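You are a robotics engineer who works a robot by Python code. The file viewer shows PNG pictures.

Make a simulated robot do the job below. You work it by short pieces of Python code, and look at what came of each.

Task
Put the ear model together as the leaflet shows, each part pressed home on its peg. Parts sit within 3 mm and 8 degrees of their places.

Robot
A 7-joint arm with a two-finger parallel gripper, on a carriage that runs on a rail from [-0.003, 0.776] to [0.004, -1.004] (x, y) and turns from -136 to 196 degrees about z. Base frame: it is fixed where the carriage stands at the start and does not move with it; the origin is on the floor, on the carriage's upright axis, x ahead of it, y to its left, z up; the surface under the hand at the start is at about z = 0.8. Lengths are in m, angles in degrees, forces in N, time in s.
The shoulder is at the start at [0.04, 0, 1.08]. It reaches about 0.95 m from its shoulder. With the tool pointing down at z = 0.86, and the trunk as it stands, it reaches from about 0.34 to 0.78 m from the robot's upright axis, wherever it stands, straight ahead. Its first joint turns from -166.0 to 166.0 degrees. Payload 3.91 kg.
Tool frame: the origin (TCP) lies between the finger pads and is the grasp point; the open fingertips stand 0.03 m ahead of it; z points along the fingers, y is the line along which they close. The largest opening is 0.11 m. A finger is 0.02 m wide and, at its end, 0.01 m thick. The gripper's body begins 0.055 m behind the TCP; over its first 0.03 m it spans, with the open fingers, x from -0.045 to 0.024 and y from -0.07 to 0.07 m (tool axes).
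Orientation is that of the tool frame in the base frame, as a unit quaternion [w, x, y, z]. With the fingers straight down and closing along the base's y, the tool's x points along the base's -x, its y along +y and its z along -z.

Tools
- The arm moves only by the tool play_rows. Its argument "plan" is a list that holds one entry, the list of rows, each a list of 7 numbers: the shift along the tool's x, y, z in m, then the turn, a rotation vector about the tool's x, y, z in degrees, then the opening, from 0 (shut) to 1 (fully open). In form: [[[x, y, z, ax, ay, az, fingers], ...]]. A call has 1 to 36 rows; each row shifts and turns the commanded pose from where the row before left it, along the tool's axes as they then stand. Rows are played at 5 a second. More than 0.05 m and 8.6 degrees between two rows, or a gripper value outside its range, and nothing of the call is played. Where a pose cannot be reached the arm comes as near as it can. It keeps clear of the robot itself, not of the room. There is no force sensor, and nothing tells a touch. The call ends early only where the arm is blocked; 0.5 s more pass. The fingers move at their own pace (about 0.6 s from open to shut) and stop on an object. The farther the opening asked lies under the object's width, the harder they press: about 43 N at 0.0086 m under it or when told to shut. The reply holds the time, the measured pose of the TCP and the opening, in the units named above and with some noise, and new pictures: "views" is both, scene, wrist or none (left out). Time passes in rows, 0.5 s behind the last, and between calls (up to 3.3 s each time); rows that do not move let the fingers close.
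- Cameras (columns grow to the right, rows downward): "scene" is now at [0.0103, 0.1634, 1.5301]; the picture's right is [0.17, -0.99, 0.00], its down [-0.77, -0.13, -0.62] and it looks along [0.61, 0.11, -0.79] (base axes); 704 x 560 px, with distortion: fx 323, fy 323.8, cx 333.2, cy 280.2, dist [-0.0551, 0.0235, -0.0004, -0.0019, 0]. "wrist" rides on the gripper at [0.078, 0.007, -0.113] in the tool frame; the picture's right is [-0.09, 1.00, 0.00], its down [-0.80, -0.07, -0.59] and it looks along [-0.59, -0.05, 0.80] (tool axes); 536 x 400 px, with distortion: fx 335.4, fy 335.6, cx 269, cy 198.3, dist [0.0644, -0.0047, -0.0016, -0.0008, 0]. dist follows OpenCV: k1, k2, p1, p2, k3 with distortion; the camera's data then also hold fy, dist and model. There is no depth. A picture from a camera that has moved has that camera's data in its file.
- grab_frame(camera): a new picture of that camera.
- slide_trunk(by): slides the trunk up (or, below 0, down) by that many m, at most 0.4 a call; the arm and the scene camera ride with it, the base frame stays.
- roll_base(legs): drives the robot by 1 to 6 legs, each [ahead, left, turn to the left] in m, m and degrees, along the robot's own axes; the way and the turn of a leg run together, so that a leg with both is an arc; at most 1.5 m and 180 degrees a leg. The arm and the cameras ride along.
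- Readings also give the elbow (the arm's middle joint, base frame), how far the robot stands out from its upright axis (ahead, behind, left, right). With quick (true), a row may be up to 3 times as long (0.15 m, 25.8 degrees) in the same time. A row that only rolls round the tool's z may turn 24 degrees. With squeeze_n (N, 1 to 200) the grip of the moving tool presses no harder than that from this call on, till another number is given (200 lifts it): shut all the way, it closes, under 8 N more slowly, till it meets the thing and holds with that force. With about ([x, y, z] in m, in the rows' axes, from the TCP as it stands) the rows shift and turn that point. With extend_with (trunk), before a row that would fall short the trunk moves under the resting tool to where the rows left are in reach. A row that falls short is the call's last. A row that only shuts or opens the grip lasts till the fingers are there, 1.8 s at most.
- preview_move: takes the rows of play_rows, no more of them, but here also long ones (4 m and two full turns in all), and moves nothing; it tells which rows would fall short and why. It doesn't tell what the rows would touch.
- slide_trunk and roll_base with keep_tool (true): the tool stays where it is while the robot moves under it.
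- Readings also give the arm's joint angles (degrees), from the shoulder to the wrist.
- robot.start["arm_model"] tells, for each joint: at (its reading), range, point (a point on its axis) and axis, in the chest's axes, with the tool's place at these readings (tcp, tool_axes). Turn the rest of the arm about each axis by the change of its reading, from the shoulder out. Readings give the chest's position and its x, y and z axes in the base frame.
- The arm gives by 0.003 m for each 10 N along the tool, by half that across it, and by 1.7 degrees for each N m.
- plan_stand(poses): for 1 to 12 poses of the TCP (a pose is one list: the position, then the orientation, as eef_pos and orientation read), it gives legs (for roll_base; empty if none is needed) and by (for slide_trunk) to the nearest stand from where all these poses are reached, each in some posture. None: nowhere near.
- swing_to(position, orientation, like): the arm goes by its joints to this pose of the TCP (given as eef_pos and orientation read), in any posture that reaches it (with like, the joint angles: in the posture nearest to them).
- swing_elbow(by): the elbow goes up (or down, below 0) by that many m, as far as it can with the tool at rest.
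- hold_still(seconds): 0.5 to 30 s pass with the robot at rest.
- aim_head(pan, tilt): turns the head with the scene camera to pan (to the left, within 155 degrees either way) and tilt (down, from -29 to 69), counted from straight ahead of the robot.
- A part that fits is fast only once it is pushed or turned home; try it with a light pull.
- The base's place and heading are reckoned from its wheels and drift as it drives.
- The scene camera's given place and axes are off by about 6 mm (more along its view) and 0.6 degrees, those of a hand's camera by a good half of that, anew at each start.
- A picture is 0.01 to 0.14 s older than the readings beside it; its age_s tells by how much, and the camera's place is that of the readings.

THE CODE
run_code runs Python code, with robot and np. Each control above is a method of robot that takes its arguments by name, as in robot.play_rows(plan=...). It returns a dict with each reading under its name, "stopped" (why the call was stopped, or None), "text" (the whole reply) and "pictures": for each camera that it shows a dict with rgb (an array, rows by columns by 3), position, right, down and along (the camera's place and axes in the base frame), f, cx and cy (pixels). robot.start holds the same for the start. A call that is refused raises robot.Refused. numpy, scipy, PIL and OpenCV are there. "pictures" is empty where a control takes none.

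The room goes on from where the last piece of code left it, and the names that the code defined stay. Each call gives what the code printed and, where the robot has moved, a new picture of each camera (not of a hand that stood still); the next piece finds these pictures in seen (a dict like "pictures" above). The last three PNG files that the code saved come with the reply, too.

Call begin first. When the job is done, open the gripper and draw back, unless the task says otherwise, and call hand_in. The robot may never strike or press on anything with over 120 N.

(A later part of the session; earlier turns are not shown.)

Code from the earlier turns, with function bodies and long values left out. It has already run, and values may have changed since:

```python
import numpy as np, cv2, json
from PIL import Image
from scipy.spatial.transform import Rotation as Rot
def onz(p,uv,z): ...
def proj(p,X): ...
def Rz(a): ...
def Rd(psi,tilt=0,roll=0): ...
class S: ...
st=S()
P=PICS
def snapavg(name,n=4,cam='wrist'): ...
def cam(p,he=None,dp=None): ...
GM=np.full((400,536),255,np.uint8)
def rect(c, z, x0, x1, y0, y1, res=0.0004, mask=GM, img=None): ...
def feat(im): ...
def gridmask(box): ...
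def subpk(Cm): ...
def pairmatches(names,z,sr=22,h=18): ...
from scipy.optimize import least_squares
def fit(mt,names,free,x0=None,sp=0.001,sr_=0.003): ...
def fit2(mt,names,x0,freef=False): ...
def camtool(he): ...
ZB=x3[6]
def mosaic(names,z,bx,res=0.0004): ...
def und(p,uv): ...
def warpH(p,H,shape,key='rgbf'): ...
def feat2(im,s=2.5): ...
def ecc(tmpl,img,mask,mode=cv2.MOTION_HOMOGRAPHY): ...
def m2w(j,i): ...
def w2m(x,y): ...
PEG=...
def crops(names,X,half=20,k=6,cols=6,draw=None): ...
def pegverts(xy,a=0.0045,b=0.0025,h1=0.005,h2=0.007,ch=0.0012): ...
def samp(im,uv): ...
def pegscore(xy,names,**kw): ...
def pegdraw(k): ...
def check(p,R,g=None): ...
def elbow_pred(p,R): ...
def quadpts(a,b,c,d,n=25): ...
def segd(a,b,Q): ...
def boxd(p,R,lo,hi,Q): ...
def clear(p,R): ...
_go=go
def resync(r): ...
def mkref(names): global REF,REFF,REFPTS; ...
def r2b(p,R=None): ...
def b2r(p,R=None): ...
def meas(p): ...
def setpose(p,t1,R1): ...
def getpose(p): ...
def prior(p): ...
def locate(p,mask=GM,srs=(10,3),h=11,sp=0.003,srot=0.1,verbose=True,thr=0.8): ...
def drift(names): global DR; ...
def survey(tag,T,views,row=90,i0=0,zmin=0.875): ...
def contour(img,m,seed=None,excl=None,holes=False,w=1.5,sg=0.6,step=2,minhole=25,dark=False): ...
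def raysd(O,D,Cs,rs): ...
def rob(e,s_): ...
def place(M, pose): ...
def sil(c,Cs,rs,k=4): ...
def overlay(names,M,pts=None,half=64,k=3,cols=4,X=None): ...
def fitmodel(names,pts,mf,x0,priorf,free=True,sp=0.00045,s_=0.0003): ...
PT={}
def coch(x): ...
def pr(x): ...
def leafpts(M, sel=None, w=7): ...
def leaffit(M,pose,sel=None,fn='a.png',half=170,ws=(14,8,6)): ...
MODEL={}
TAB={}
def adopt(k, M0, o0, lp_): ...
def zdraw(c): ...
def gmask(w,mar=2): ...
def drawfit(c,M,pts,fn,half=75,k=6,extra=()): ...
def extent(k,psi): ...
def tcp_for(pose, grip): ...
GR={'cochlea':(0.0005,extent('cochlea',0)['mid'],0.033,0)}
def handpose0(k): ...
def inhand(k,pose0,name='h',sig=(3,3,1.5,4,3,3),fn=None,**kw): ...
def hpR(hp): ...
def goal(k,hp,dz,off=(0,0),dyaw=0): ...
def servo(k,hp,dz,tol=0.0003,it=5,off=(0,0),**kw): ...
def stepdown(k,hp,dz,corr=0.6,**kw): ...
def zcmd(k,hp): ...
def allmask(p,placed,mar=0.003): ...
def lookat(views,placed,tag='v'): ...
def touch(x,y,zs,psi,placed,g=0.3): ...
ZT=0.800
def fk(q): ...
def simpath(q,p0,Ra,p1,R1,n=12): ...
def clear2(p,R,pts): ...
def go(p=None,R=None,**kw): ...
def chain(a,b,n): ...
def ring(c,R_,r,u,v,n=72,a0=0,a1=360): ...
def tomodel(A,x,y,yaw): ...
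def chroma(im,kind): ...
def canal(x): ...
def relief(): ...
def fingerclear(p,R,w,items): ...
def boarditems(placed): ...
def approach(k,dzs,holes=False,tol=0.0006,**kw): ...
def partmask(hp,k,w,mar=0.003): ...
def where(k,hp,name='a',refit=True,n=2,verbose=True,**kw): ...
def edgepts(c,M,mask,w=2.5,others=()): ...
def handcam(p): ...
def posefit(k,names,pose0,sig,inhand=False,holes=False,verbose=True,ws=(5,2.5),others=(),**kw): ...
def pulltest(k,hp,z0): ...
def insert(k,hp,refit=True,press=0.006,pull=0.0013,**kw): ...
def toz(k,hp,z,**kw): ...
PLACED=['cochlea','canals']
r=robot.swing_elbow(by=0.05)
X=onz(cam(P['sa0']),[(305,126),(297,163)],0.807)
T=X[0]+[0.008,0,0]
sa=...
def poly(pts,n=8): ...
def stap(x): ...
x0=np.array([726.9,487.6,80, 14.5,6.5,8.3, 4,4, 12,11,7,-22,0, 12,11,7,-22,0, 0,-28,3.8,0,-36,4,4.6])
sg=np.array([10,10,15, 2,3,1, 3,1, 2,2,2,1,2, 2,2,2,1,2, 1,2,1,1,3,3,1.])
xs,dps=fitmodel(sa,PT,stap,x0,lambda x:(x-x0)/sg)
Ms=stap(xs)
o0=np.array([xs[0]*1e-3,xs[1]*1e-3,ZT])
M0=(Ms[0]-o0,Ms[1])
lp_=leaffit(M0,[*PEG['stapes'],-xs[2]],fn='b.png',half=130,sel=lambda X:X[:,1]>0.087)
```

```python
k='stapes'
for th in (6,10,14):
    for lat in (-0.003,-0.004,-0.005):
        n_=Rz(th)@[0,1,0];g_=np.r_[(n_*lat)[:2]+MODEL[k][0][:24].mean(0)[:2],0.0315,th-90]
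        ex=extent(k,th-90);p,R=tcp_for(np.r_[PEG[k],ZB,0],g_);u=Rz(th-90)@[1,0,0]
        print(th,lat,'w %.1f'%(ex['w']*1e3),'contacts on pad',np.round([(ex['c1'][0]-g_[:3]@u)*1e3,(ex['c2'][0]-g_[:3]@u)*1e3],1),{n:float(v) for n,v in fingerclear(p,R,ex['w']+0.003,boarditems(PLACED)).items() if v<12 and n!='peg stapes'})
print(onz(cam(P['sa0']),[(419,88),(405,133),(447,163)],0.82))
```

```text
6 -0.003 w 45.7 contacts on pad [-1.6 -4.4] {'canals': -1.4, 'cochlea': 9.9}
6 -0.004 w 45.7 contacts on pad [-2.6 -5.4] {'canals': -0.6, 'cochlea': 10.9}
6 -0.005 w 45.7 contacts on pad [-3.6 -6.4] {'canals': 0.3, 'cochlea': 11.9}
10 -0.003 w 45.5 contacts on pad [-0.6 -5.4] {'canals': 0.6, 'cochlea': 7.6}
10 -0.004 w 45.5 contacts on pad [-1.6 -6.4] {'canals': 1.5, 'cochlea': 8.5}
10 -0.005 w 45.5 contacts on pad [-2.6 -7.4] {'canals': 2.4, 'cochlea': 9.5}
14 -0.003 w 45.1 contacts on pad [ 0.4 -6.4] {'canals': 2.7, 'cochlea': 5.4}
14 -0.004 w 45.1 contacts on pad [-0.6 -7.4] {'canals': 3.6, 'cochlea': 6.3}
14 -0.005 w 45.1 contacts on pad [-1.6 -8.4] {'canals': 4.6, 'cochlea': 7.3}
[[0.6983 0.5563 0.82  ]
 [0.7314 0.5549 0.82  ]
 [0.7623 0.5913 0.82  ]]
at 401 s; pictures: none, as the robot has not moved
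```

```python
th=12;n_=Rz(th)@[0,1,0];GR[k]=np.r_[(n_*-0.004)[:2]+MODEL[k][0][:24].mean(0)[:2],0.0316,th-90]
p,R=b2r(*tcp_for(TAB[k],GR[k]));print(p)
go([0.71,0.485,0.89],Rd(80),g=0.058/0.11)
r=go(p+[0,0,0.035],R,hold=3);print(r['elbow'])
h0=approach(k,[0.016,0.0])
go(g=0.048/0.11,hold=2)
go(g=0.0,hold=4,squeeze_n=30)
h1,i1=inhand(k,h0,sig=(2,2,0.5,3,1,1))
go(st.p+[0,0,0.012],step=0.004,hold=1)
go(st.p+[-0.02,0,0.05],step=0.02,hold=3)
h2,i2=inhand(k,h1,sig=(1,1,0.5,3,3,3))
st.last=robot.hold_still(seconds=4)
h3,i3=inhand(k,h1,sig=(1,1,0.5,3,3,3))
Image.fromarray(np.hstack([i1,i3])).save('a.png')
```

```text
[0.7331 0.4877 0.8318]
t 403.3 pos [0.7103 0.4844 0.888 ] err mm [ 0.3 -0.6 -2. ] rot err [ 0.03  0.32 -0.3 ] w 0.0579 j [1.3, 63.7, 27.9, 57.5, -27.5, 64.8, -55.4] stopped None
t 406.0 pos [0.7327 0.4873 0.8644] err mm [-0.4 -0.4 -2.4] rot err [0.11 0.   0.09] w 0.0579 j [-5.7, 68.1, 14.1, 48.2, -14.2, 65.0, 15.1] stopped None
[0.4018, 0.3942, 1.1907]
 dz 0.016 err mm [  0.89  -0.8  -17.2 ] yaw -0.14 tip z 0.8347
 dz 0.016 err mm [ 0.69  0.5  -1.15] yaw -0.13 tip z 0.8188
 dz 0.016 err mm [-0.29  0.54  0.07] yaw -0.15 tip z 0.8174
 dz 0.016 err mm [-0.3   0.56 -0.07] yaw -0.08 tip z 0.8175
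 dz 0.0 err mm [ -0.3    0.55 -16.06] yaw -0.06 tip z 0.8175
 dz 0.0 err mm [-1.13 -0.14  0.17] yaw -0.11 tip z 0.8011
 dz 0.0 err mm [ 0.23 -1.12 -0.5 ] yaw -0.08 tip z 0.8021
 dz 0.0 err mm [-0.19  0.03  1.08] yaw -0.08 tip z 0.8002
t 412.0 pos [0.733  0.4874 0.8307] err mm [-0.3  0.2 -1.7] rot err [0.11 0.46 0.09] w 0.0477 j [-6.0, 71.7, 13.7, 46.3, -14.3, 63.7, 14.7] stopped None
t 413.4 pos [0.733  0.4876 0.8306] err mm [-0.3  0.4 -1.8] rot err [0.11 0.12 0.09] w 0.0443 j [-5.9, 71.4, 13.7, 46.9, -14.3, 63.0, 14.8] stopped None
stapes pose mm/deg [ -3.98   0.17 -30.6   77.76   0.1   -0.08] change [ 0.41 -0.03 -0.08 -0.15  0.1  -0.12] n 148 med 0.13 sd [0.29 0.24 0.44 0.63 0.88 0.55]
t 414.3 pos [0.7331 0.4872 0.8429] err mm [-0.2 -0.  -1.5] rot err [0.11 0.12 0.09] w 0.0443 j [-5.9, 70.3, 13.7, 47.3, -14.1, 63.8, 14.8] stopped None
t 415.6 pos [0.7134 0.4857 0.8936] err mm [ 0.1 -1.5 -0.8] rot err [0.11 0.23 0.09] w 0.0443 j [-5.1, 61.8, 13.9, 56.4, -13.5, 63.3, 15.8] stopped None
stapes pose mm/deg [ -3.94   0.3  -30.71  77.47  -0.16  -0.37] change [ 0.04  0.13 -0.11 -0.29 -0.26 -0.29] n 145 med 0.12 sd [0.29 0.23 0.45 0.62 1.58 0.68]
stapes pose mm/deg [ -3.94   0.29 -30.73  77.47  -0.06  -0.36] change [ 0.04  0.12 -0.13 -0.29 -0.16 -0.27] n 143 med 0.15 sd [0.29 0.24 0.45 0.63 1.59 0.68]
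at 420 s; pictures: scene, wrist, a.png
```

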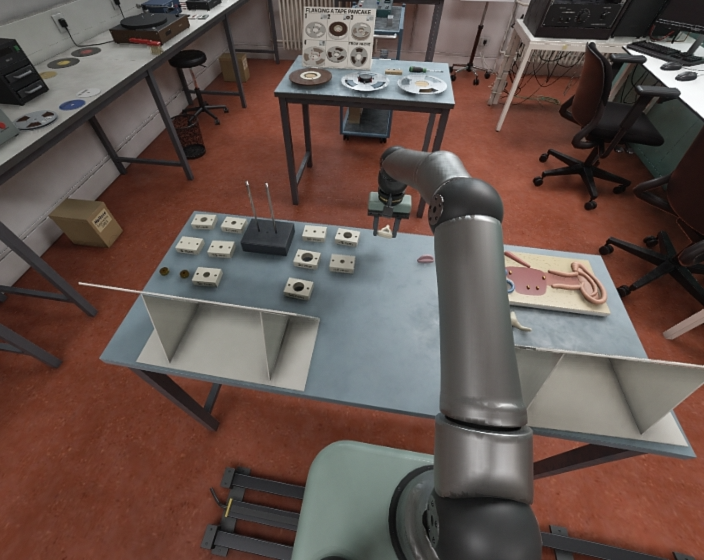

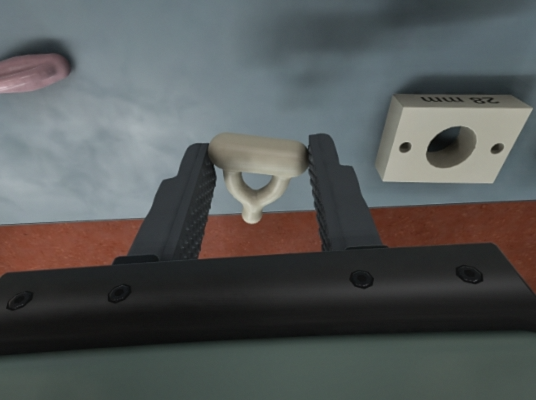

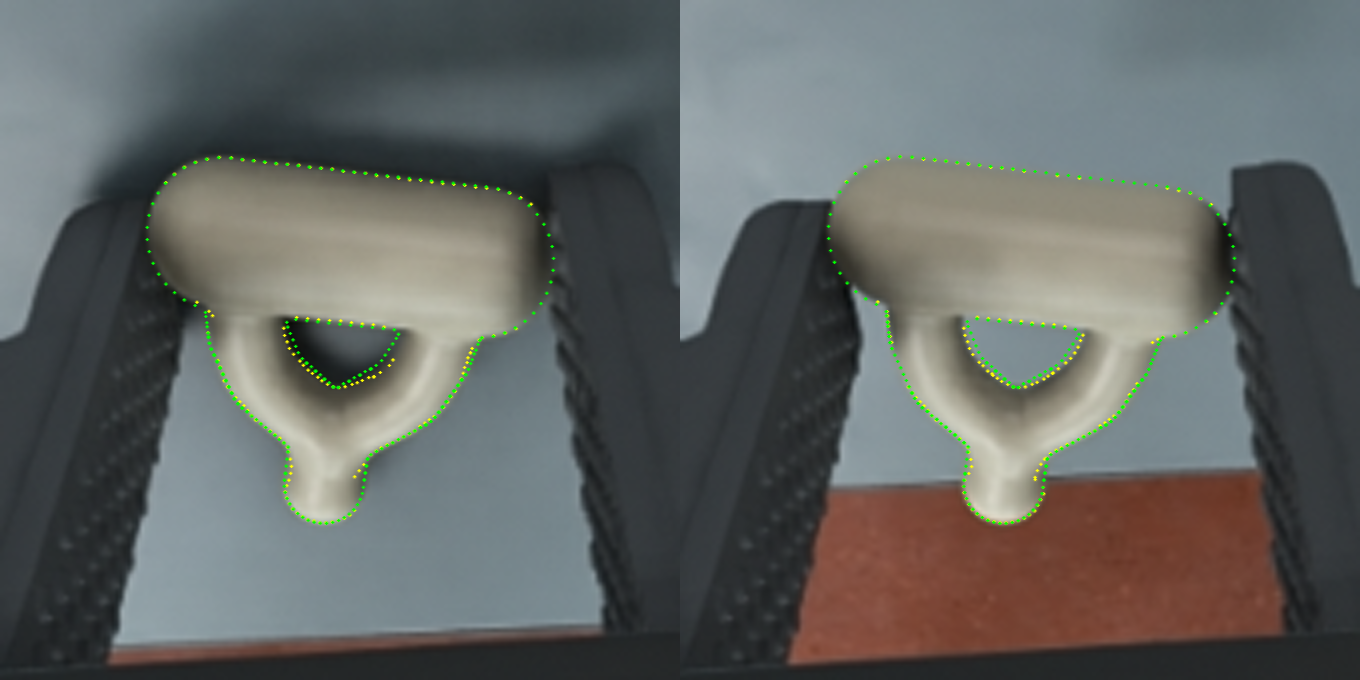

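```python
HP=(h1+h2+h3)/3;HP[4:]=0;print(HP)
pg,Rg=b2r(*goal(k,HP,0.011))
r=go([0.64,0.33,0.91],Rg)
r=go([pg[0],pg[1],0.905],Rg,step=0.03);print(r['elbow'])
r=go(pg+[0,0,0.014],Rg,step=0.012,hold=3);print(r['elbow'])
e,a,hq=where(k,HP)
servo(k,HP,0.025,tol=0.0006,it=3)
print(fingerclear(*goal(k,HP,0.0004),0.0443,boarditems(PLACED)))
drawfit(st.fitcams[0],place(MODEL[k],hq),PT['a'],'a.png',half=85,k=4)
```

```text
[-0.004   0.0003 -0.0307 77.5686  0.      0.    ]
t 422.1 pos [0.6411 0.33   0.9093] err mm [ 1.1  0.  -0.7] rot err [-0.18  0.14  0.05] w 0.0439 j [0.0, 46.5, -2.9, 83.1, 2.5, 50.8, 73.8] stopped None
t 424.1 pos [0.6617 0.117  0.9057] err mm [0.5 1.4 0.7] rot err [-0.3   0.54  0.14] w 0.0439 j [19.3, 56.4, -2.1, 64.3, 1.7, 59.7, 55.8] stopped None
[0.3563, 0.2377, 1.2598]
t 425.4 pos [0.6597 0.1153 0.8754] err mm [-1.5 -0.3 -0.5] rot err [-0.3   0.54  0.14] w 0.0439 j [19.3, 58.7, -2.2, 64.6, 1.9, 57.0, 55.6] stopped None
[0.362, 0.2378, 1.2458]
stapes pose mm/deg [ -4.     0.45 -30.63  77.34   0.15  -0.48] change [-0.04  0.19  0.06 -0.23  0.15 -0.48] n 153 med 0.10 sd [0.28 0.2  0.43 0.48 0.87 0.55]
loc n 10 inl 10 med px 0.08 vs prior mm [-0.13  0.97  0.93] deg [ 0.01 -0.01  0.01] sd [0.12 0.13 0.19]
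  PART off mm [-1.15  0.94 24.98] tilt/yaw [-0.67  0.11 -0.1 ] | tool-cmd mm [-1.13  0.98 -0.06]
loc n 10 inl 10 med px 0.07 vs prior mm [-0.13  0.98  0.94] deg [ 0.01 -0.01  0.01] sd [0.12 0.13 0.19]
  PART off mm [-1.33  0.86 24.94] tilt/yaw [-0.22  0.36  0.14] | tool-cmd mm [-1.13  0.98 -0.05]
  PART off mm [-0.13  0.05 25.14] tilt/yaw [ 0.42 -0.09  0.12] | tool-cmd mm [-1.09  0.67  0.07]
{'relief': np.float64(21.8), 'peg malleus': np.float64(44.4), 'peg incus': np.float64(21.6), 'peg drum': np.float64(72.1), 'peg stapes': np.float64(17.0), 'canals': np.float64(3.2), 'cochlea': np.float64(7.5)}
at 426 s; pictures: scene, wrist, a.png
```

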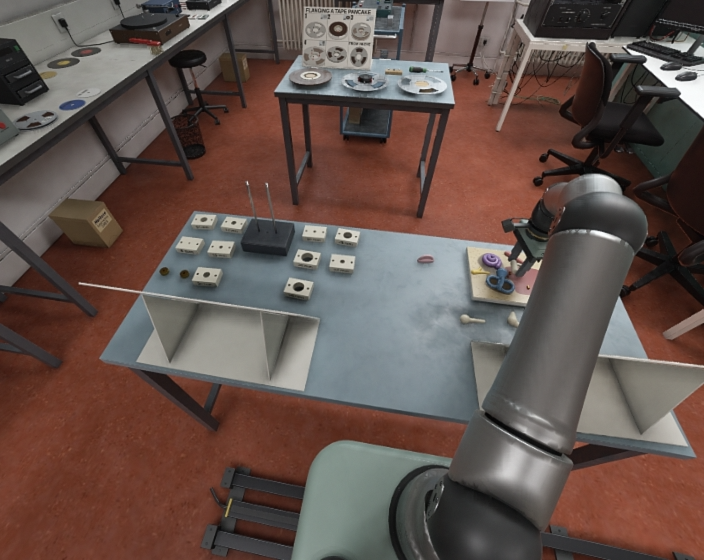

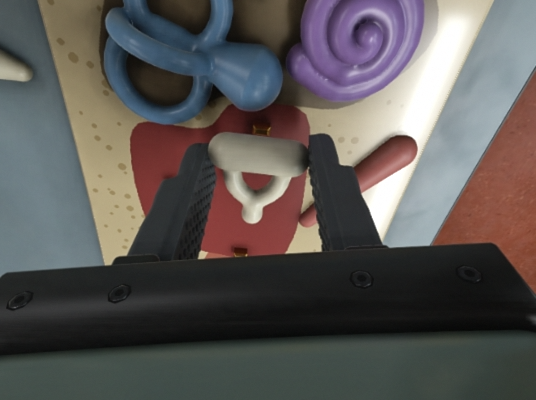

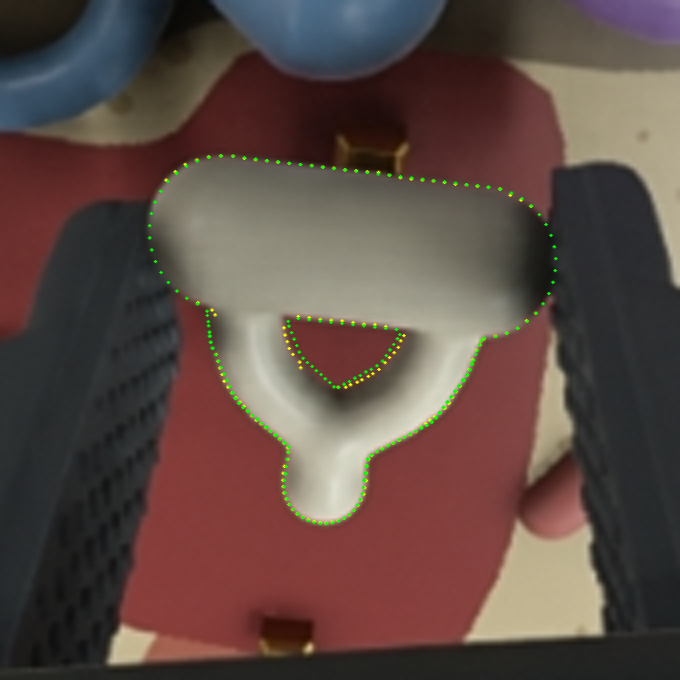

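```python
go(st.p-[0,0,0.014],step=0.005,hold=3)
e,a,hq=where(k,HP)
HP=(HP+hq)/2;HP[4:]=0
ok=insert(k,HP,press=0.005)
```

```text
t 427.4 pos [0.6614 0.1145 0.8609] err mm [-0.7 -0.3 -1. ] rot err [0.19 0.32 0.19] w 0.0439 j [19.8, 60.0, -1.8, 64.4, 2.4, 55.7, 55.1] stopped None
stapes pose mm/deg [ -3.99   0.42 -30.62  77.34   0.08  -0.38] change [-0.04  0.16  0.07 -0.23  0.08 -0.38] n 150 med 0.10 sd [0.28 0.2  0.43 0.48 0.88 0.55]
loc n 8 inl 8 med px 0.09 vs prior mm [-0.89  0.79  0.29] deg [-0.    0.    0.01] sd [0.2  0.21 0.36]
  PART off mm [-0.08  0.49 10.96] tilt/yaw [ 0.   -0.29 -0.09] | tool-cmd mm [-1.22  1.08 -0.17]
loc n 8 inl 8 med px 0.10 vs prior mm [-0.9   0.78  0.27] deg [0.   0.   0.01] sd [0.2  0.21 0.36]
  PART off mm [-0.17  0.45 10.91] tilt/yaw [ 0.36 -0.13  0.03] | tool-cmd mm [-1.24  1.08 -0.19]
  PART off mm [-0.17  0.44 10.91] tilt/yaw [ 0.36 -0.13  0.02] | tool-cmd mm [-1.23  1.07 -0.18]
  PART off mm [-0.18  0.54  9.33] tilt/yaw [ 0.43 -0.09  0.01] | tool-cmd mm [-1.32  1.39  0.23]
  PART off mm [0.79 0.04 7.46] tilt/yaw [ 0.49 -0.14 -0.04] | tool-cmd mm [-0.49  1.19  0.35]
  PART off mm [0.09 0.33 4.57] tilt/yaw [ 0.4  -0.06 -0.  ] | tool-cmd mm [-0.67  1.55 -0.53]
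  PART off mm [0.06 0.32 3.04] tilt/yaw [ 0.39 -0.11  0.  ] | tool-cmd mm [-0.72  1.54 -0.06]
free lag mm 0.05
cmd z  -1.1  PART off mm [0.3  0.63 0.7 ] tilt/yaw [-0.2  -0.39 -0.12] | tool-cmd mm [-0.7   1.88  1.7 ]
cmd z  -3.1  PART off mm [0.33 0.65 0.7 ] tilt/yaw [-0.12 -0.28 -0.15] | tool-cmd mm [-0.59  1.8   3.67]
cmd z  -5.1  PART off mm [0.35 0.64 0.67] tilt/yaw [-0.19 -0.29 -0.18] | tool-cmd mm [-0.59  1.84  5.65]
cmd z  -1.1  PART off mm [0.22 0.63 0.59] tilt/yaw [ 0.57 -0.2   0.01] | tool-cmd mm [-0.62  1.76  1.62]
cmd z   0.5  PART off mm [-0.04  0.37  1.05] tilt/yaw [ 0.54 -0.14 -0.01] | tool-cmd mm [-0.85  1.51  0.49]
cmd z   1.8  PART off mm [-0.04  0.32  1.58] tilt/yaw [ 0.55 -0.08  0.02] | tool-cmd mm [-0.81  1.46 -0.28]
   LOOSE
cmd z  -2.5  PART off mm [0.05 0.38 0.43] tilt/yaw [ 0.36 -0.33  0.02] | tool-cmd mm [-0.86  1.62  2.88]
cmd z   0.2  PART off mm [0.1  0.37 0.57] tilt/yaw [-0.26 -0.25 -0.23] | tool-cmd mm [-0.82  1.61  0.26]
at 440 s; pictures: scene, wrist
```

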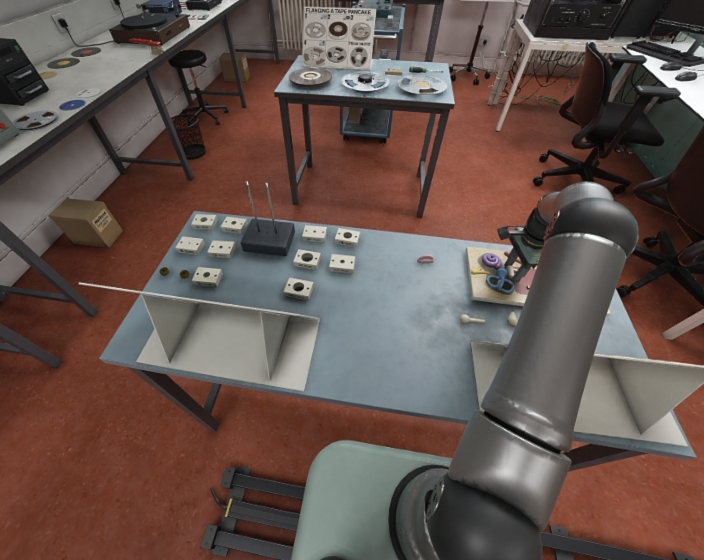

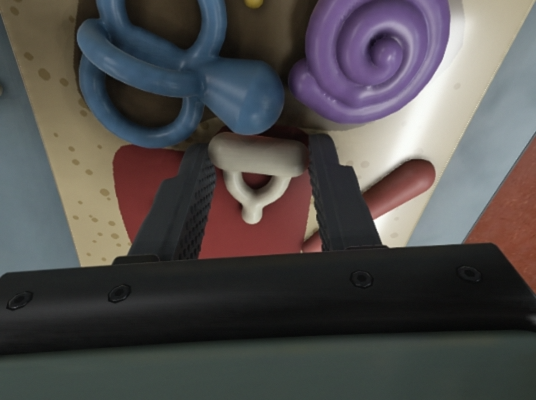

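```python
go(st.p+[0,0,0.008],step=0.002,hold=1,quiet=True)
go(st.p+[0,0,0.010],step=0.005,hold=4,quiet=True)
e,a,hq=where(k,HP)
go(st.p-[0,0,0.007],Rot.from_rotvec(np.radians([-0.15,0.1,0])).as_matrix()@st.R,step=0.004,hold=3,quiet=True)
OFF=np.array([0.0002,0.0006])
servo(k,HP,0.011,tol=0.0004,it=6,off=OFF)
for i in range(5):
    e,a,hq=where(k,HP,verbose=False,refit=False)
    go(st.p+np.r_[-(e[:2]-OFF)*0.5,-0.002],hold=2,quiet=True,nmin=2)
e,a,hq=where(k,HP,verbose=False,refit=False)
for z in (0.0005,0.0,-0.0005,-0.001,-0.002,-0.004,-0.002,-0.001,-0.0005,0.0,0.0003,0.0006): toz(k,HP,z,refit=False)
```

```text
stapes pose mm/deg [ -3.98   0.43 -30.55  77.2    0.    -0.66] change [-0.    0.09  0.1  -0.25  0.   -0.66] n 150 med 0.11 sd [0.28 0.2  0.43 0.49 0.88 0.55]
loc n 8 inl 8 med px 0.07 vs prior mm [-0.85  0.4   1.23] deg [-0.  0.  0.] sd [0.21 0.22 0.39]
  PART off mm [ 0.2   0.59 18.13] tilt/yaw [-0.22 -0.3  -0.27] | tool-cmd mm [-0.7   1.77 -0.22]
loc n 8 inl 8 med px 0.08 vs prior mm [-0.01  0.15  0.82] deg [-0.01  0.    0.  ] sd [0.2  0.2  0.36]
  PART off mm [-0.75  0.32 11.14] tilt/yaw [ 0.45 -0.12 -0.01] | tool-cmd mm [-1.54  1.51 -0.12]
  PART off mm [ 0.48 -0.08 10.97] tilt/yaw [-0.52  0.31  0.02] | tool-cmd mm [-0.96  1.15 -0.13]
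  PART off mm [ 0.24  0.82 10.83] tilt/yaw [ 0.02 -0.16 -0.45] | tool-cmd mm [-1.07  1.46 -0.3 ]
  PART off mm [ 0.26  0.84 10.84] tilt/yaw [ 0.02 -0.16 -0.45] | tool-cmd mm [-1.06  1.47 -0.29]
  PART off mm [0.23 0.81 8.16] tilt/yaw [ 0.04 -0.11 -0.44] | tool-cmd mm [-1.02  1.56 -0.97]
  PART off mm [0.4  0.37 6.49] tilt/yaw [-0.05 -0.12 -0.42] | tool-cmd mm [-0.85  1.27 -0.63]
  PART off mm [0.36 0.45 4.29] tilt/yaw [ 0.02 -0.09 -0.49] | tool-cmd mm [-0.78  1.19 -0.84]
  PART off mm [0.44 0.34 2.06] tilt/yaw [ 0.15 -0.07 -0.47] | tool-cmd mm [-0.6   0.95 -1.08]
  PART off mm [0.4  0.38 1.16] tilt/yaw [ 0.1  -0.13 -0.49] | tool-cmd mm [-0.56  0.89  0.03]
cmd z   0.5  PART off mm [0.24 0.6  0.57] tilt/yaw [ 0.15 -0.23 -0.48] | tool-cmd mm [-0.77  1.07  0.07]
cmd z   0.0  PART off mm [0.24 0.59 0.57] tilt/yaw [ 0.11 -0.16 -0.49] | tool-cmd mm [-0.73  1.09  0.57]
cmd z  -0.5  PART off mm [0.22 0.57 0.57] tilt/yaw [-0.01 -0.12 -0.5 ] | tool-cmd mm [-0.73  1.13  1.08]
cmd z  -1.0  PART off mm [0.21 0.62 0.57] tilt/yaw [-0.   -0.11 -0.48] | tool-cmd mm [-0.74  1.17  1.58]
cmd z  -2.0  PART off mm [0.24 0.64 0.6 ] tilt/yaw [ 0.01 -0.16 -0.49] | tool-cmd mm [-0.73  1.19  2.61]
cmd z  -4.0  PART off mm [0.23 0.6  0.53] tilt/yaw [ 0.02 -0.18 -0.49] | tool-cmd mm [-0.76  1.15  4.54]
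cmd z  -2.0  PART off mm [0.23 0.62 0.52] tilt/yaw [ 0.01 -0.19 -0.48] | tool-cmd mm [-0.76  1.17  2.53]
cmd z  -1.0  PART off mm [0.23 0.67 0.58] tilt/yaw [-0.01 -0.31 -0.46] | tool-cmd mm [-0.83  1.23  1.59]
cmd z  -0.5  PART off mm [0.24 0.65 0.57] tilt/yaw [ 0.01 -0.32 -0.49] | tool-cmd mm [-0.82  1.2   1.07]
cmd z   0.0  PART off mm [0.21 0.61 0.52] tilt/yaw [ 0.01 -0.34 -0.48] | tool-cmd mm [-0.86  1.16  0.53]
cmd z   0.3  PART off mm [0.19 0.63 0.57] tilt/yaw [ 0.01 -0.33 -0.47] | tool-cmd mm [-0.88  1.18  0.28]
cmd z   0.6  PART off mm [0.21 0.6  0.51] tilt/yaw [ 0.03 -0.26 -0.5 ] | tool-cmd mm [-0.82  1.14 -0.08]
at 461 s; pictures: scene, wrist
```

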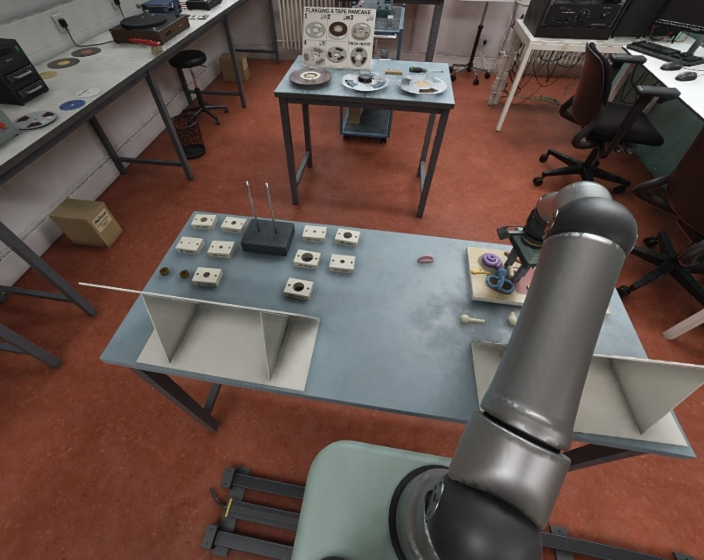

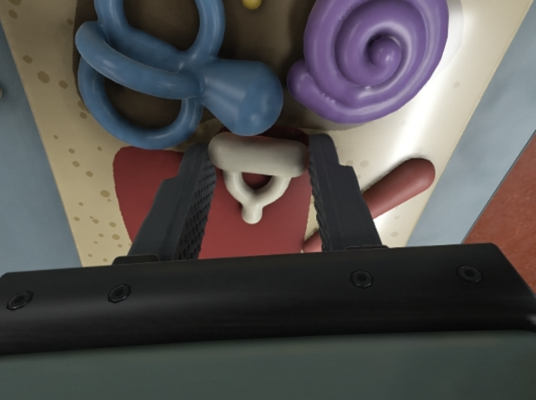

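```python
for z in (0.001,0.0014,0.0018,0.0022,0.0025):
    e,a,_=toz(k,HP,z,refit=False)
    if e[2]>0.0009: print('LOOSE');break
toz(k,HP,0.0012,refit=False);toz(k,HP,0.0002,refit=False)
```

```text
cmd z   1.0  PART off mm [0.21 0.65 0.56] tilt/yaw [ 0.02 -0.24 -0.47] | tool-cmd mm [-0.81  1.19 -0.43]
cmd z   1.4  PART off mm [0.25 0.64 0.55] tilt/yaw [-0.02 -0.17 -0.49] | tool-cmd mm [-0.74  1.2  -0.84]
cmd z   1.8  PART off mm [0.17 0.88 1.74] tilt/yaw [-0.04 -0.14 -0.5 ] | tool-cmd mm [-0.8   1.46 -0.05]
LOOSE
cmd z   1.2  PART off mm [0.08 0.9  1.58] tilt/yaw [-0.02 -0.11 -0.5 ] | tool-cmd mm [-0.86  1.47  0.39]
cmd z   0.2  PART off mm [-0.02  0.93  0.38] tilt/yaw [-0.12 -0.26 -0.48] | tool-cmd mm [-1.05  1.55  0.2 ]
at 465 s; pictures: scene, wrist
```

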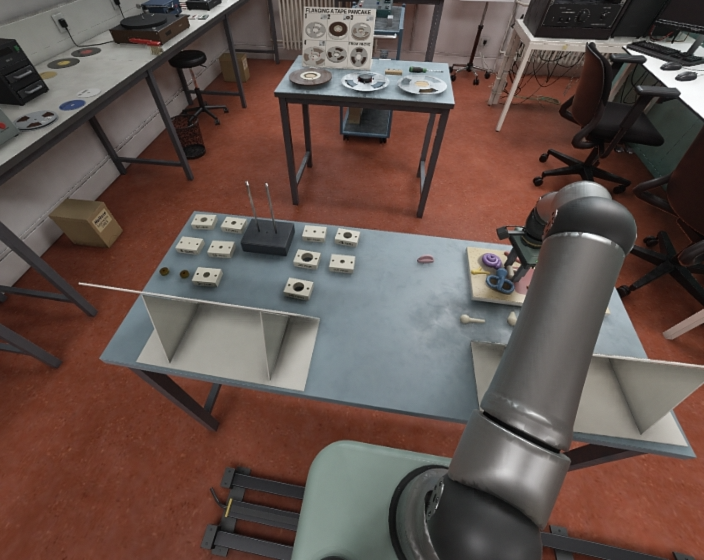

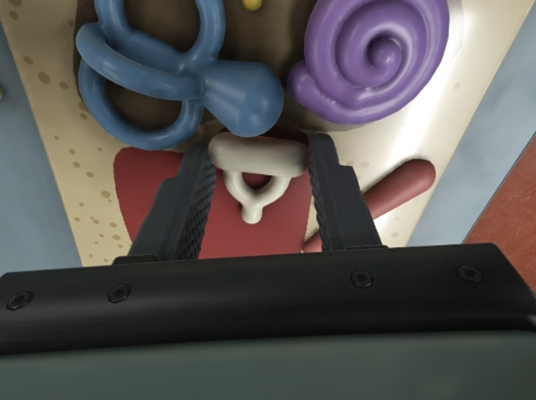

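```python
def seat(k,hp,off=(0,0),press=0.004):
    off=np.array(off,float)
    servo(k,hp,0.011,tol=0.00045,it=6,off=off)
    for i in range(5):
        e,a,hq=where(k,hp,verbose=False,refit=False)
        if i>=3 and e[2]-zcmd(k,hp)>0.0022: print('NOT ENTERING');return False
        go(st.p+np.r_[-(e[:2]-off)*0.5,-0.002],hold=2,quiet=True,nmin=2)
    e,a,hq=where(k,hp,verbose=False,refit=False)
    if e[2]>0.0032: print('NOT ENTERING');return False
    for z in (0.0003,-0.0005,-0.002,-press,-0.002,-0.001): e,a,_=toz(k,hp,z,refit=False)
    return e
go(st.p+[0,0,0.008],step=0.002,hold=1,quiet=True)
go(st.p+[0,0,0.010],step=0.005,hold=4,quiet=True)
e,a,hq=where(k,HP)
go(st.p-[0,0,0.007],step=0.004,hold=3,quiet=True)
seat(k,HP,OFF)
for z in (-0.0003,0.0003,0.0007,0.0): toz(k,HP,z,refit=False)
```

```text
stapes pose mm/deg [ -3.91   0.44 -30.59  77.09   0.11  -0.41] change [ 0.06  0.11  0.06 -0.36  0.11 -0.41] n 151 med 0.12 sd [0.28 0.2  0.43 0.49 0.88 0.55]
loc n 8 inl 8 med px 0.09 vs prior mm [-0.47  0.18 -0.09] deg [ 0.   -0.    0.02] sd [0.21 0.22 0.39]
  PART off mm [ 0.45  0.94 17.44] tilt/yaw [-0.31 -0.31 -0.88] | tool-cmd mm [-0.62  1.5  -0.82]
loc n 8 inl 8 med px 0.10 vs prior mm [0.29 0.41 0.83] deg [-0.  0.  0.] sd [0.2  0.21 0.37]
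  PART off mm [ 0.44  0.08 10.96] tilt/yaw [ 0.01 -0.17 -0.45] | tool-cmd mm [-0.54  0.63 -0.23]
  PART off mm [-0.51  1.16 10.03] tilt/yaw [ 0.1  -0.16  0.06] | tool-cmd mm [-1.37  1.22 -1.2 ]
  PART off mm [ 0.38  1.18 10.77] tilt/yaw [ 0.02 -0.11  0.05] | tool-cmd mm [-1.05  1.76 -1.28]
  PART off mm [ 0.51  0.17 11.85] tilt/yaw [ 0.02 -0.19  0.03] | tool-cmd mm [-0.81  1.24 -0.4 ]
  PART off mm [ 0.52  0.2  10.73] tilt/yaw [ 0.05 -0.16  0.08] | tool-cmd mm [-0.52  0.89 -0.8 ]
  PART off mm [ 0.42  1.25 11.7 ] tilt/yaw [ 0.   -0.16  0.06] | tool-cmd mm [-0.35  1.63 -0.06]
  PART off mm [-0.43 -0.07 11.43] tilt/yaw [ 0.02 -0.13  0.04] | tool-cmd mm [-0.99  0.85  0.27]
  PART off mm [0.07 0.6  9.23] tilt/yaw [ 0.03 -0.14  0.09] | tool-cmd mm [-0.81  1.18  0.06]
  PART off mm [0.04 0.53 7.01] tilt/yaw [-0.   -0.17  0.03] | tool-cmd mm [-0.93  1.13 -0.15]
  PART off mm [0.03 0.65 4.86] tilt/yaw [ 0.   -0.23  0.08] | tool-cmd mm [-1.04  1.21 -0.3 ]
  PART off mm [0.02 0.62 3.24] tilt/yaw [ 0.08 -0.19  0.03] | tool-cmd mm [-1.11  1.17  0.08]
  PART off mm [0.03 0.71 0.85] tilt/yaw [ 0.05 -0.15  0.02] | tool-cmd mm [-1.18  1.28 -0.31]
cmd z   0.3  PART off mm [0.19 0.67 0.54] tilt/yaw [ 0.05 -0.18  0.03] | tool-cmd mm [-1.03  1.24  0.25]
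cmd z  -0.5  PART off mm [0.2  0.65 0.56] tilt/yaw [ 0.04 -0.17  0.01] | tool-cmd mm [-1.02  1.23  1.07]
cmd z  -2.0  PART off mm [0.21 0.67 0.54] tilt/yaw [ 0.05 -0.17  0.02] | tool-cmd mm [-1.01  1.23  2.55]
cmd z  -4.0  PART off mm [0.21 0.66 0.51] tilt/yaw [ 0.06 -0.19  0.03] | tool-cmd mm [-1.02  1.22  4.52]
cmd z  -2.0  PART off mm [0.2  0.67 0.49] tilt/yaw [ 0.05 -0.18  0.03] | tool-cmd mm [-1.02  1.25  2.49]
cmd z  -1.0  PART off mm [0.22 0.68 0.51] tilt/yaw [ 0.05 -0.26  0.03] | tool-cmd mm [-1.05  1.25  1.52]
cmd z  -0.3  PART off mm [0.21 0.68 0.45] tilt/yaw [ 0.06 -0.26  0.05] | tool-cmd mm [-1.05  1.24  0.75]
cmd z   0.3  PART off mm [0.18 0.67 0.43] tilt/yaw [ 0.03 -0.2   0.05] | tool-cmd mm [-1.05  1.25  0.14]
cmd z   0.7  PART off mm [0.19 0.67 0.41] tilt/yaw [-0.08 -0.17  0.03] | tool-cmd mm [-1.03  1.31 -0.27]
cmd z   0.0  PART off mm [0.17 0.69 0.48] tilt/yaw [-0.08 -0.1   0.05] | tool-cmd mm [-1.01  1.33  0.49]
at 486 s; pictures: scene, wrist
```

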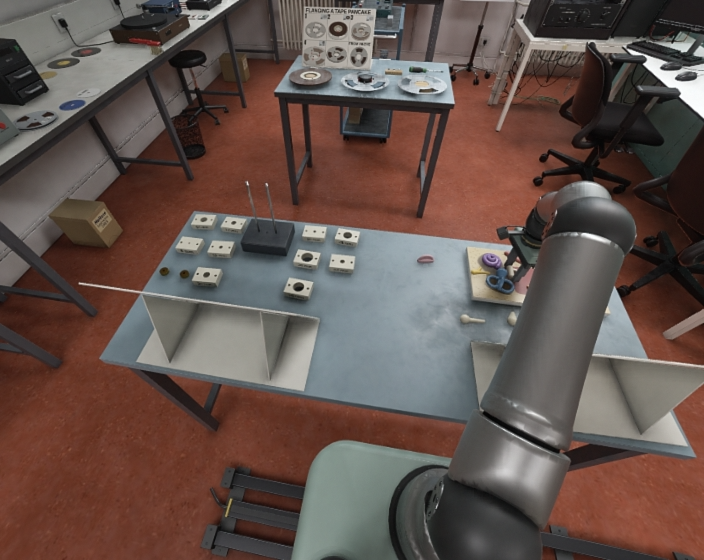

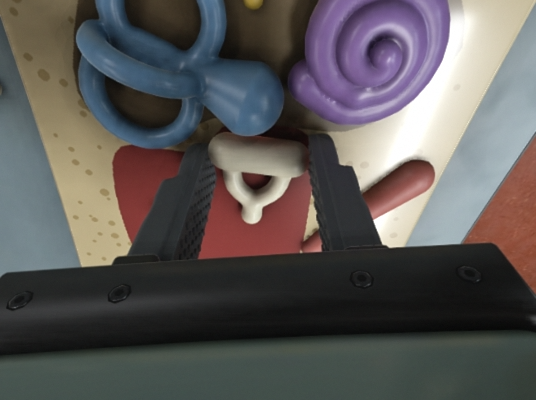

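```python
def relmove(pa,pb,mask):
    # small camera shift between two pictures, from the still scene (depth taken at the board)
    ga,gb=[cv2.GaussianBlur(np.log(p['rgbf'].astype(np.float32).sum(2)+20),(0,0),1.0) for p in (pa,pb)]
    ga,gb=[g-cv2.GaussianBlur(g,(0,0),6) for g in (ga,gb)]
    gy,gx=np.gradient(ga);ii,jj=np.nonzero((cv2.erode(mask,np.ones((15,15)),borderValue=0)>0)&(np.hypot(gx,gy)>0.01));uv=np.c_[jj,ii][::2].astype(float)
    c=cam(pa);X=onz(c,uv,ZB+0.004);va=samp(ga,uv);mu=np.r_[np.zeros(3),Rot.from_matrix(meas(pb)[1]@meas(pa)[1].T).as_rotvec()]
    def res(x): return np.r_[rob(samp(gb,proj(cam(pa,dp=pa['dp']+x*1e-3),X))-va,0.01)*0.2,(x[3:]-mu[3:]*1e3)/1.0]
    x=least_squares(res,np.zeros(6),diff_step=None,x_scale=1,jac='3-point').x
    t,Rt=getpose(pa);return x[:3]+np.cross(x[3:],Rt@np.array([0,0,0.03]))
def finepull(k,hp,zs):
    ref=P['a'];m=partmask(hp,k,ref['w'])
    for z in zs:
        toz(k,hp,z,refit=False);d=relmove(ref,P['a'],m);print('      fine shift mm',np.round(d,3))
        if d[2]>0.2: print('LOOSE');return False
    return True
finepull(k,HP,(0.0006,0.001,0.0013,0.0005,-0.003,0.0))
```

```text
cmd z   0.6  PART off mm [0.2  0.71 0.47] tilt/yaw [-0.01 -0.08  0.04] | tool-cmd mm [-0.97  1.31 -0.12]
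      fine shift mm [ 0.011 -0.01   0.016]
cmd z   1.0  PART off mm [0.2  0.67 0.48] tilt/yaw [ 0.02 -0.18  0.03] | tool-cmd mm [-1.02  1.26 -0.51]
      fine shift mm [ 0.019 -0.03   0.016]
cmd z   1.3  PART off mm [0.21 0.67 0.45] tilt/yaw [ 0.02 -0.2   0.03] | tool-cmd mm [-1.03  1.26 -0.84]
      fine shift mm [ 0.016 -0.033  0.014]
cmd z   0.5  PART off mm [0.21 0.68 0.49] tilt/yaw [ 0.03 -0.19  0.04] | tool-cmd mm [-1.02  1.26 -0.01]
      fine shift mm [ 0.021 -0.023  0.023]
cmd z  -3.0  PART off mm [0.23 0.67 0.41] tilt/yaw [ 0.07 -0.16  0.04] | tool-cmd mm [-0.98  1.23  3.41]
      fine shift mm [ 0.022 -0.015  0.006]
cmd z   0.0  PART off mm [0.23 0.68 0.4 ] tilt/yaw [ 0.05 -0.17  0.04] | tool-cmd mm [-0.99  1.25  0.4 ]
      fine shift mm [ 0.018 -0.015  0.003]
at 492 s; pictures: scene, wrist
```

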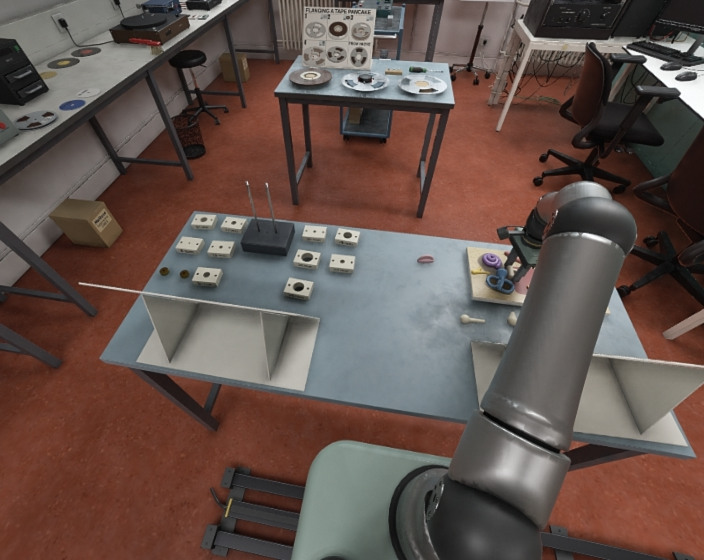

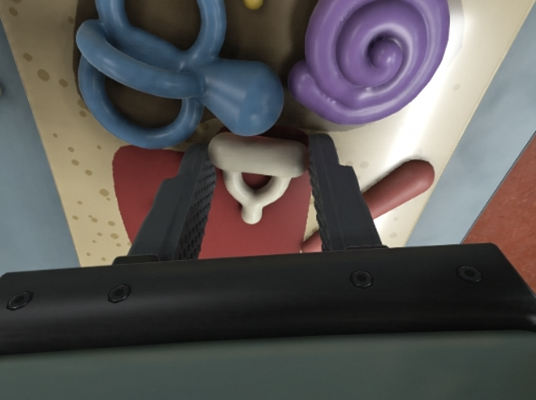

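```python
def release(k,w,up=0.014):
    _go(g=w/0.11,hold=3,quiet=True)
    e,a,_=where(k,HP,refit=False,verbose=False)
    _go(st.p+[0,0,up],step=0.003,quiet=True)
    e,a,_=where(k,HP,refit=False,verbose=False)
    go(st.p+[0,0,0.045],step=0.012,hold=1,quiet=True)
    if k not in PLACED: PLACED.append(k)
release(k,0.0488)
def audit(views,ks,fn='a.png'):
    go(g=1.0,hold=1,quiet=True)
    vs=lookat(views,PLACED);out={}
    for kk in ks:
        oth=[place(MODEL[o],np.r_[PEG[o],ZB,0]) for o in PLACED if o!=kk]
        ps=posefit(kk,vs,np.r_[PEG[kk],ZB+0.0003,0],[3,3,3,5,3,3],verbose=False,others=oth)
        print('%-8s off mm'%kk,np.round((ps[:3]-np.r_[PEG[kk],ZB])*1e3,2),'yaw, tilt',np.round(ps[3:],2));out[kk]=ps
    Mall=[place(MODEL[kk],out[kk]) for kk in ks]
    Image.fromarray(overlay(vs,(np.vstack([m[0] for m in Mall]),np.concatenate([m[1] for m in Mall])),half=130,k=2,cols=len(vs))).save(fn);return out
au=audit([(0.645,0.12,0.925,-90),(0.655,0.135,0.925,-40),(0.665,0.14,0.925,10)],PLACED)
```

```text
PART off mm [0.22 0.7  0.4 ] tilt/yaw [ 0.06 -0.17  0.05] | tool-cmd mm [-1.    1.27  0.41]
  PART off mm [-0.8   0.27 13.01] tilt/yaw [-0.03 -0.23  0.15] | tool-cmd mm [-2.04  0.88 -0.98]
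loc n 53 inl 53 med px 0.07 vs prior mm [-0.35  0.07  1.03] deg [-0.02 -0.01  0.05] sd [0.14 0.1  0.1 ]
loc n 60 inl 59 med px 0.09 vs prior mm [-0.44  0.37 -0.49] deg [0.01 0.02 0.  ] sd [0.12 0.1  0.06]
loc n 27 inl 27 med px 0.08 vs prior mm [-0.5   0.21  0.12] deg [-0.01 -0.03  0.  ] sd [0.15 0.15 0.11]
cochlea  off mm [0.22 0.19 0.08] yaw, tilt [ 0.28  0.15 -0.08]
canals   off mm [0.3  0.31 0.09] yaw, tilt [ 0.53 -0.3   0.68]
stapes   off mm [0.34 0.27 0.07] yaw, tilt [-0.36 -0.67 -1.44]
at 502 s; pictures: scene, wrist, a.png
```

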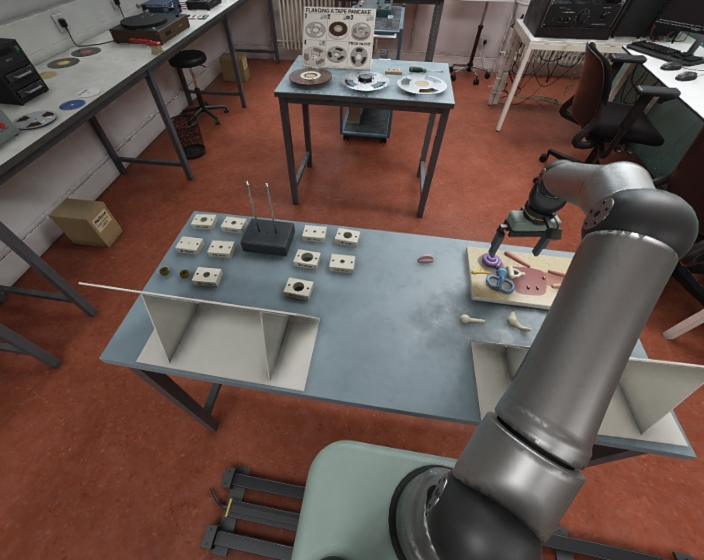

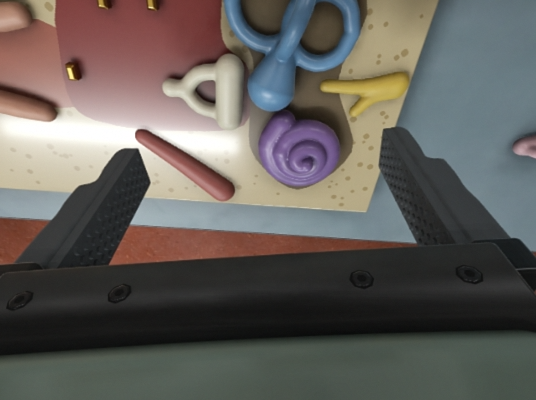

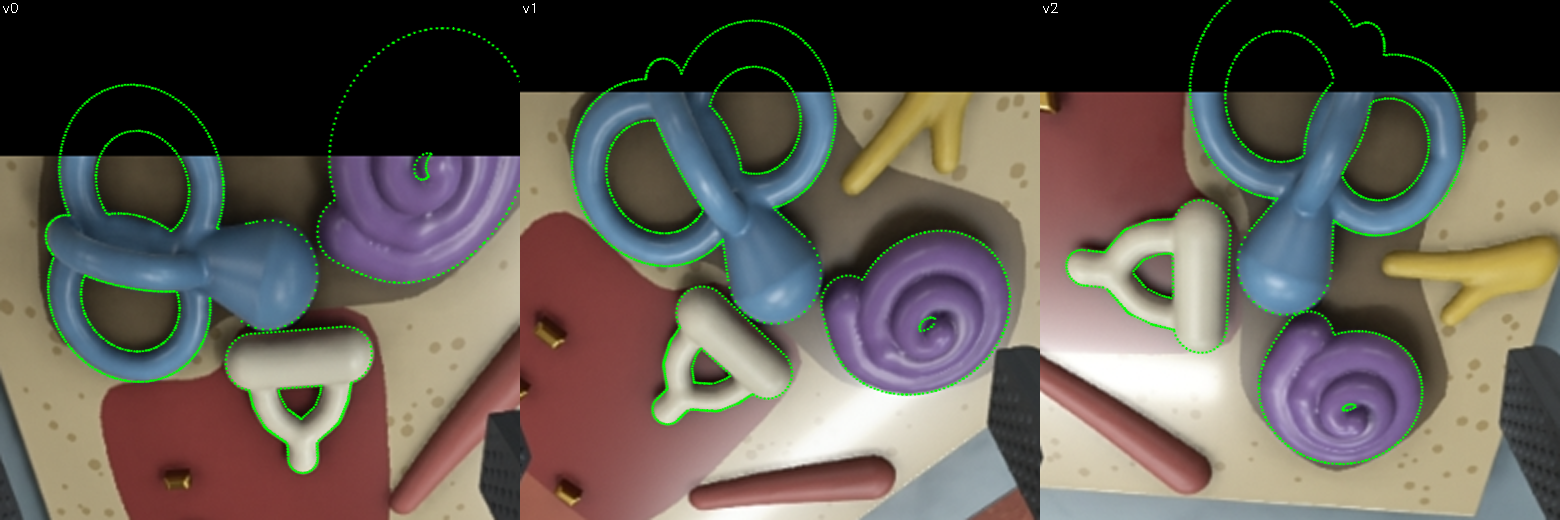

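```python
def toppress(k,xy,psi,top,depth=0.0035,w=0.0):
    p=np.r_[PEG[k]+xy,ZB+top+0.03];R=Rd(psi)
    it=boarditems(PLACED);it.pop(k);print({n:float(v) for n,v in fingerclear(p,R,w,it).items() if v<12})
    pr,Rr=b2r(p,R)
    go(np.r_[pr[:2],0.92],Rr,g=w/0.11,hold=1,quiet=True,squeeze_n=10)
    go(pr+[0,0,0.008],step=0.01,hold=2,quiet=True)
    def see():
        q=snapavg('t',2);o=locate(q,mask=allmask(q,PLACED),verbose=False) or getpose(prior(q));return o[0]-p
    for i in range(2):
        e=see();go(st.p-np.r_[e[:2]*0.8,0],hold=2,quiet=True)
    L=see()[2]-(r2b(st.p)-p)[2]
    for z in (0.003,0.0,-depth/2,-depth,0.0):
        _go(np.r_[st.p[:2],pr[2]+z-L],step=0.002,hold=3,quiet=True);print('cmd %.1f'%(z*1e3),'tip vs top mm',np.round(see()*1e3,2))
    _go(st.p+[0,0,0.01],step=0.004,quiet=True);go(np.r_[st.p[:2],0.92],step=0.015,quiet=True)
M=MODEL['stapes'];toppress('stapes',np.array([0,-0.004]),-90,(M[0][:,2]+M[1]).max())
go([0.68,0.33,0.92],Rd(-90),g=1.0,hold=3,squeeze_n=30)
prior(snapavg('dr0',3))
```

```text
{'canals': 6.2}
cmd 3.0 tip vs top mm [ 0.79 -0.38  3.62]
cmd 0.0 tip vs top mm [ 0.74 -0.37  0.03]
cmd -1.8 tip vs top mm [ 0.72 -0.41 -0.64]
cmd -3.5 tip vs top mm [ 0.69 -0.42 -0.65]
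cmd 0.0 tip vs top mm [ 0.71 -0.4  -0.6 ]
t 520.0 pos [0.679  0.3319 0.9194] err mm [-1.   1.9 -0.6] rot err [-0.24  0.24 -0.16] w 0.11 j [-1.0, 51.3, -4.4, 72.0, 3.9, 57.0, 86.0] stopped None
at 520 s; pictures: scene, wrist
```

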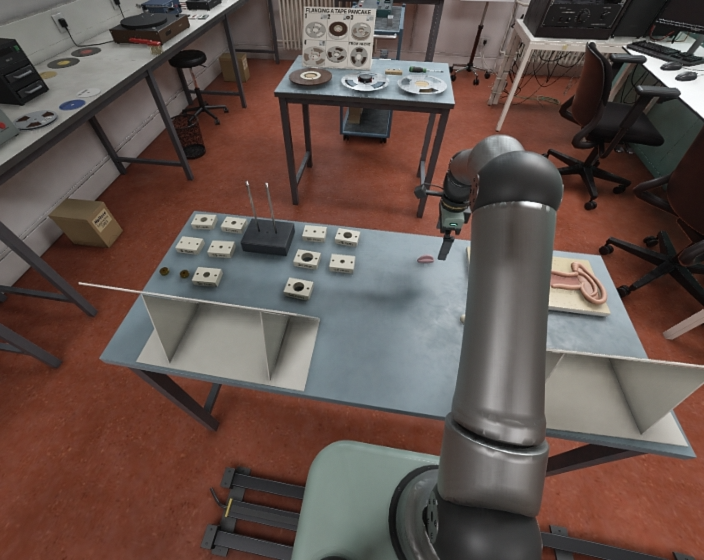

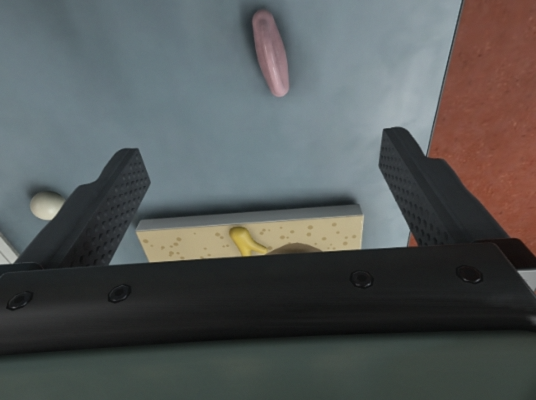

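```python
X=onz(cam(P['dr0']),[(263,14),(279,92)],0.805);print(X)
T=np.r_[X.mean(0)[:2],0.812]
dr=['dr0']+survey('dr',T,[(-90,14,0,0.2),(-90,-15,0,0.2),(-130,0,0,0.2),(-45,0,0,0.2),(0,8,0,0.2),(0,-15,0,0.2),(0,-38,0,0.21),(45,0,0,0.2),(90,0,0,0.2),(90,14,0,0.2),(135,0,0,0.2),(180,10,0,0.2),(180,0,0,0.2),(180,-14,0,0.2)],i0=1,row=105,zmin=0.872)
Image.fromarray(crops(dr,T,half=54,k=3,cols=5)).save('a.png')
```

```text
[[0.684  0.377  0.805 ]
 [0.69   0.3316 0.805 ]]
dr1 [0.683  0.3305 0.882 ] [8.2, 55.9, 3.9, 70.7, 12.9, 55.8, 76.3] [0.3709, 0.3047, 1.2662]
dr2 [0.683  0.3674 0.8847] [-14.1, 56.5, -14.1, 70.7, -3.8, 55.2, 98.0] [0.3669, 0.4234, 1.2603]
dr3 [0.6799 0.3521 0.8856] [-8.4, 54.9, -14.3, 72.4, 14.4, 54.7, 121.4] [0.3693, 0.3898, 1.2705]
dr4 [0.6885 0.3471 0.8856] [3.1, 55.4, 5.3, 70.0, -5.4, 55.0, 47.7] [0.372, 0.3366, 1.2641]
dr5 [0.7033 0.3503 0.8841] [6.3, 63.9, 14.3, 54.3, -13.3, 71.1, 6.2] [0.399, 0.3203, 1.2148]
dr6 [0.6739 0.3503 0.8847] [8.2, 47.8, 12.1, 88.3, -16.6, 30.7, 11.9] [0.3445, 0.3118, 1.3085]
dr7 [0.6379 0.3505 0.879 ] [-5.7, 41.0, -7.0, 112.4, -17.7, -11.6, 20.3] [0.3173, 0.373, 1.3419]
dr8 [0.6941 0.3558 0.8856] [17.4, 60.9, 34.3, 68.1, -34.1, 60.9, -26.0] [0.3738, 0.2666, 1.2352]
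dr9 [0.691  0.3605 0.8856] [20.3, 62.9, 41.3, 68.8, -41.3, 63.1, -66.7] [0.3777, 0.255, 1.2273]
dr10 [0.691  0.3781 0.882 ] [11.3, 62.4, 35.2, 67.5, -49.3, 67.5, -58.0] [0.3852, 0.3024, 1.2308]
dr11 [0.6854 0.3615 0.8856] [24.4, 65.3, 49.6, 70.8, -49.7, 65.3, -107.2] [0.3721, 0.2291, 1.2194]
dr12 [0.6681 0.3583 0.8834] [31.5, 62.0, 53.7, 85.9, -61.8, 53.0, -140.7] [0.3485, 0.1952, 1.2378]
dr13 [0.6808 0.3583 0.8856] [27.4, 67.0, 54.7, 72.8, -54.7, 66.8, -149.5] [0.3706, 0.2146, 1.2112]
skip 180 -14 too close {'upper': np.float64(0.024), 'fore': np.float64(0.097), 'wrist': np.float64(0.284), 'hand': np.float64(0.244), 'camera': np.float64(0.342)} D=0.662 q=[  25.   69.   55.   66.  -53.   73. -153.]
at 545 s; pictures: scene, wrist, a.png
```

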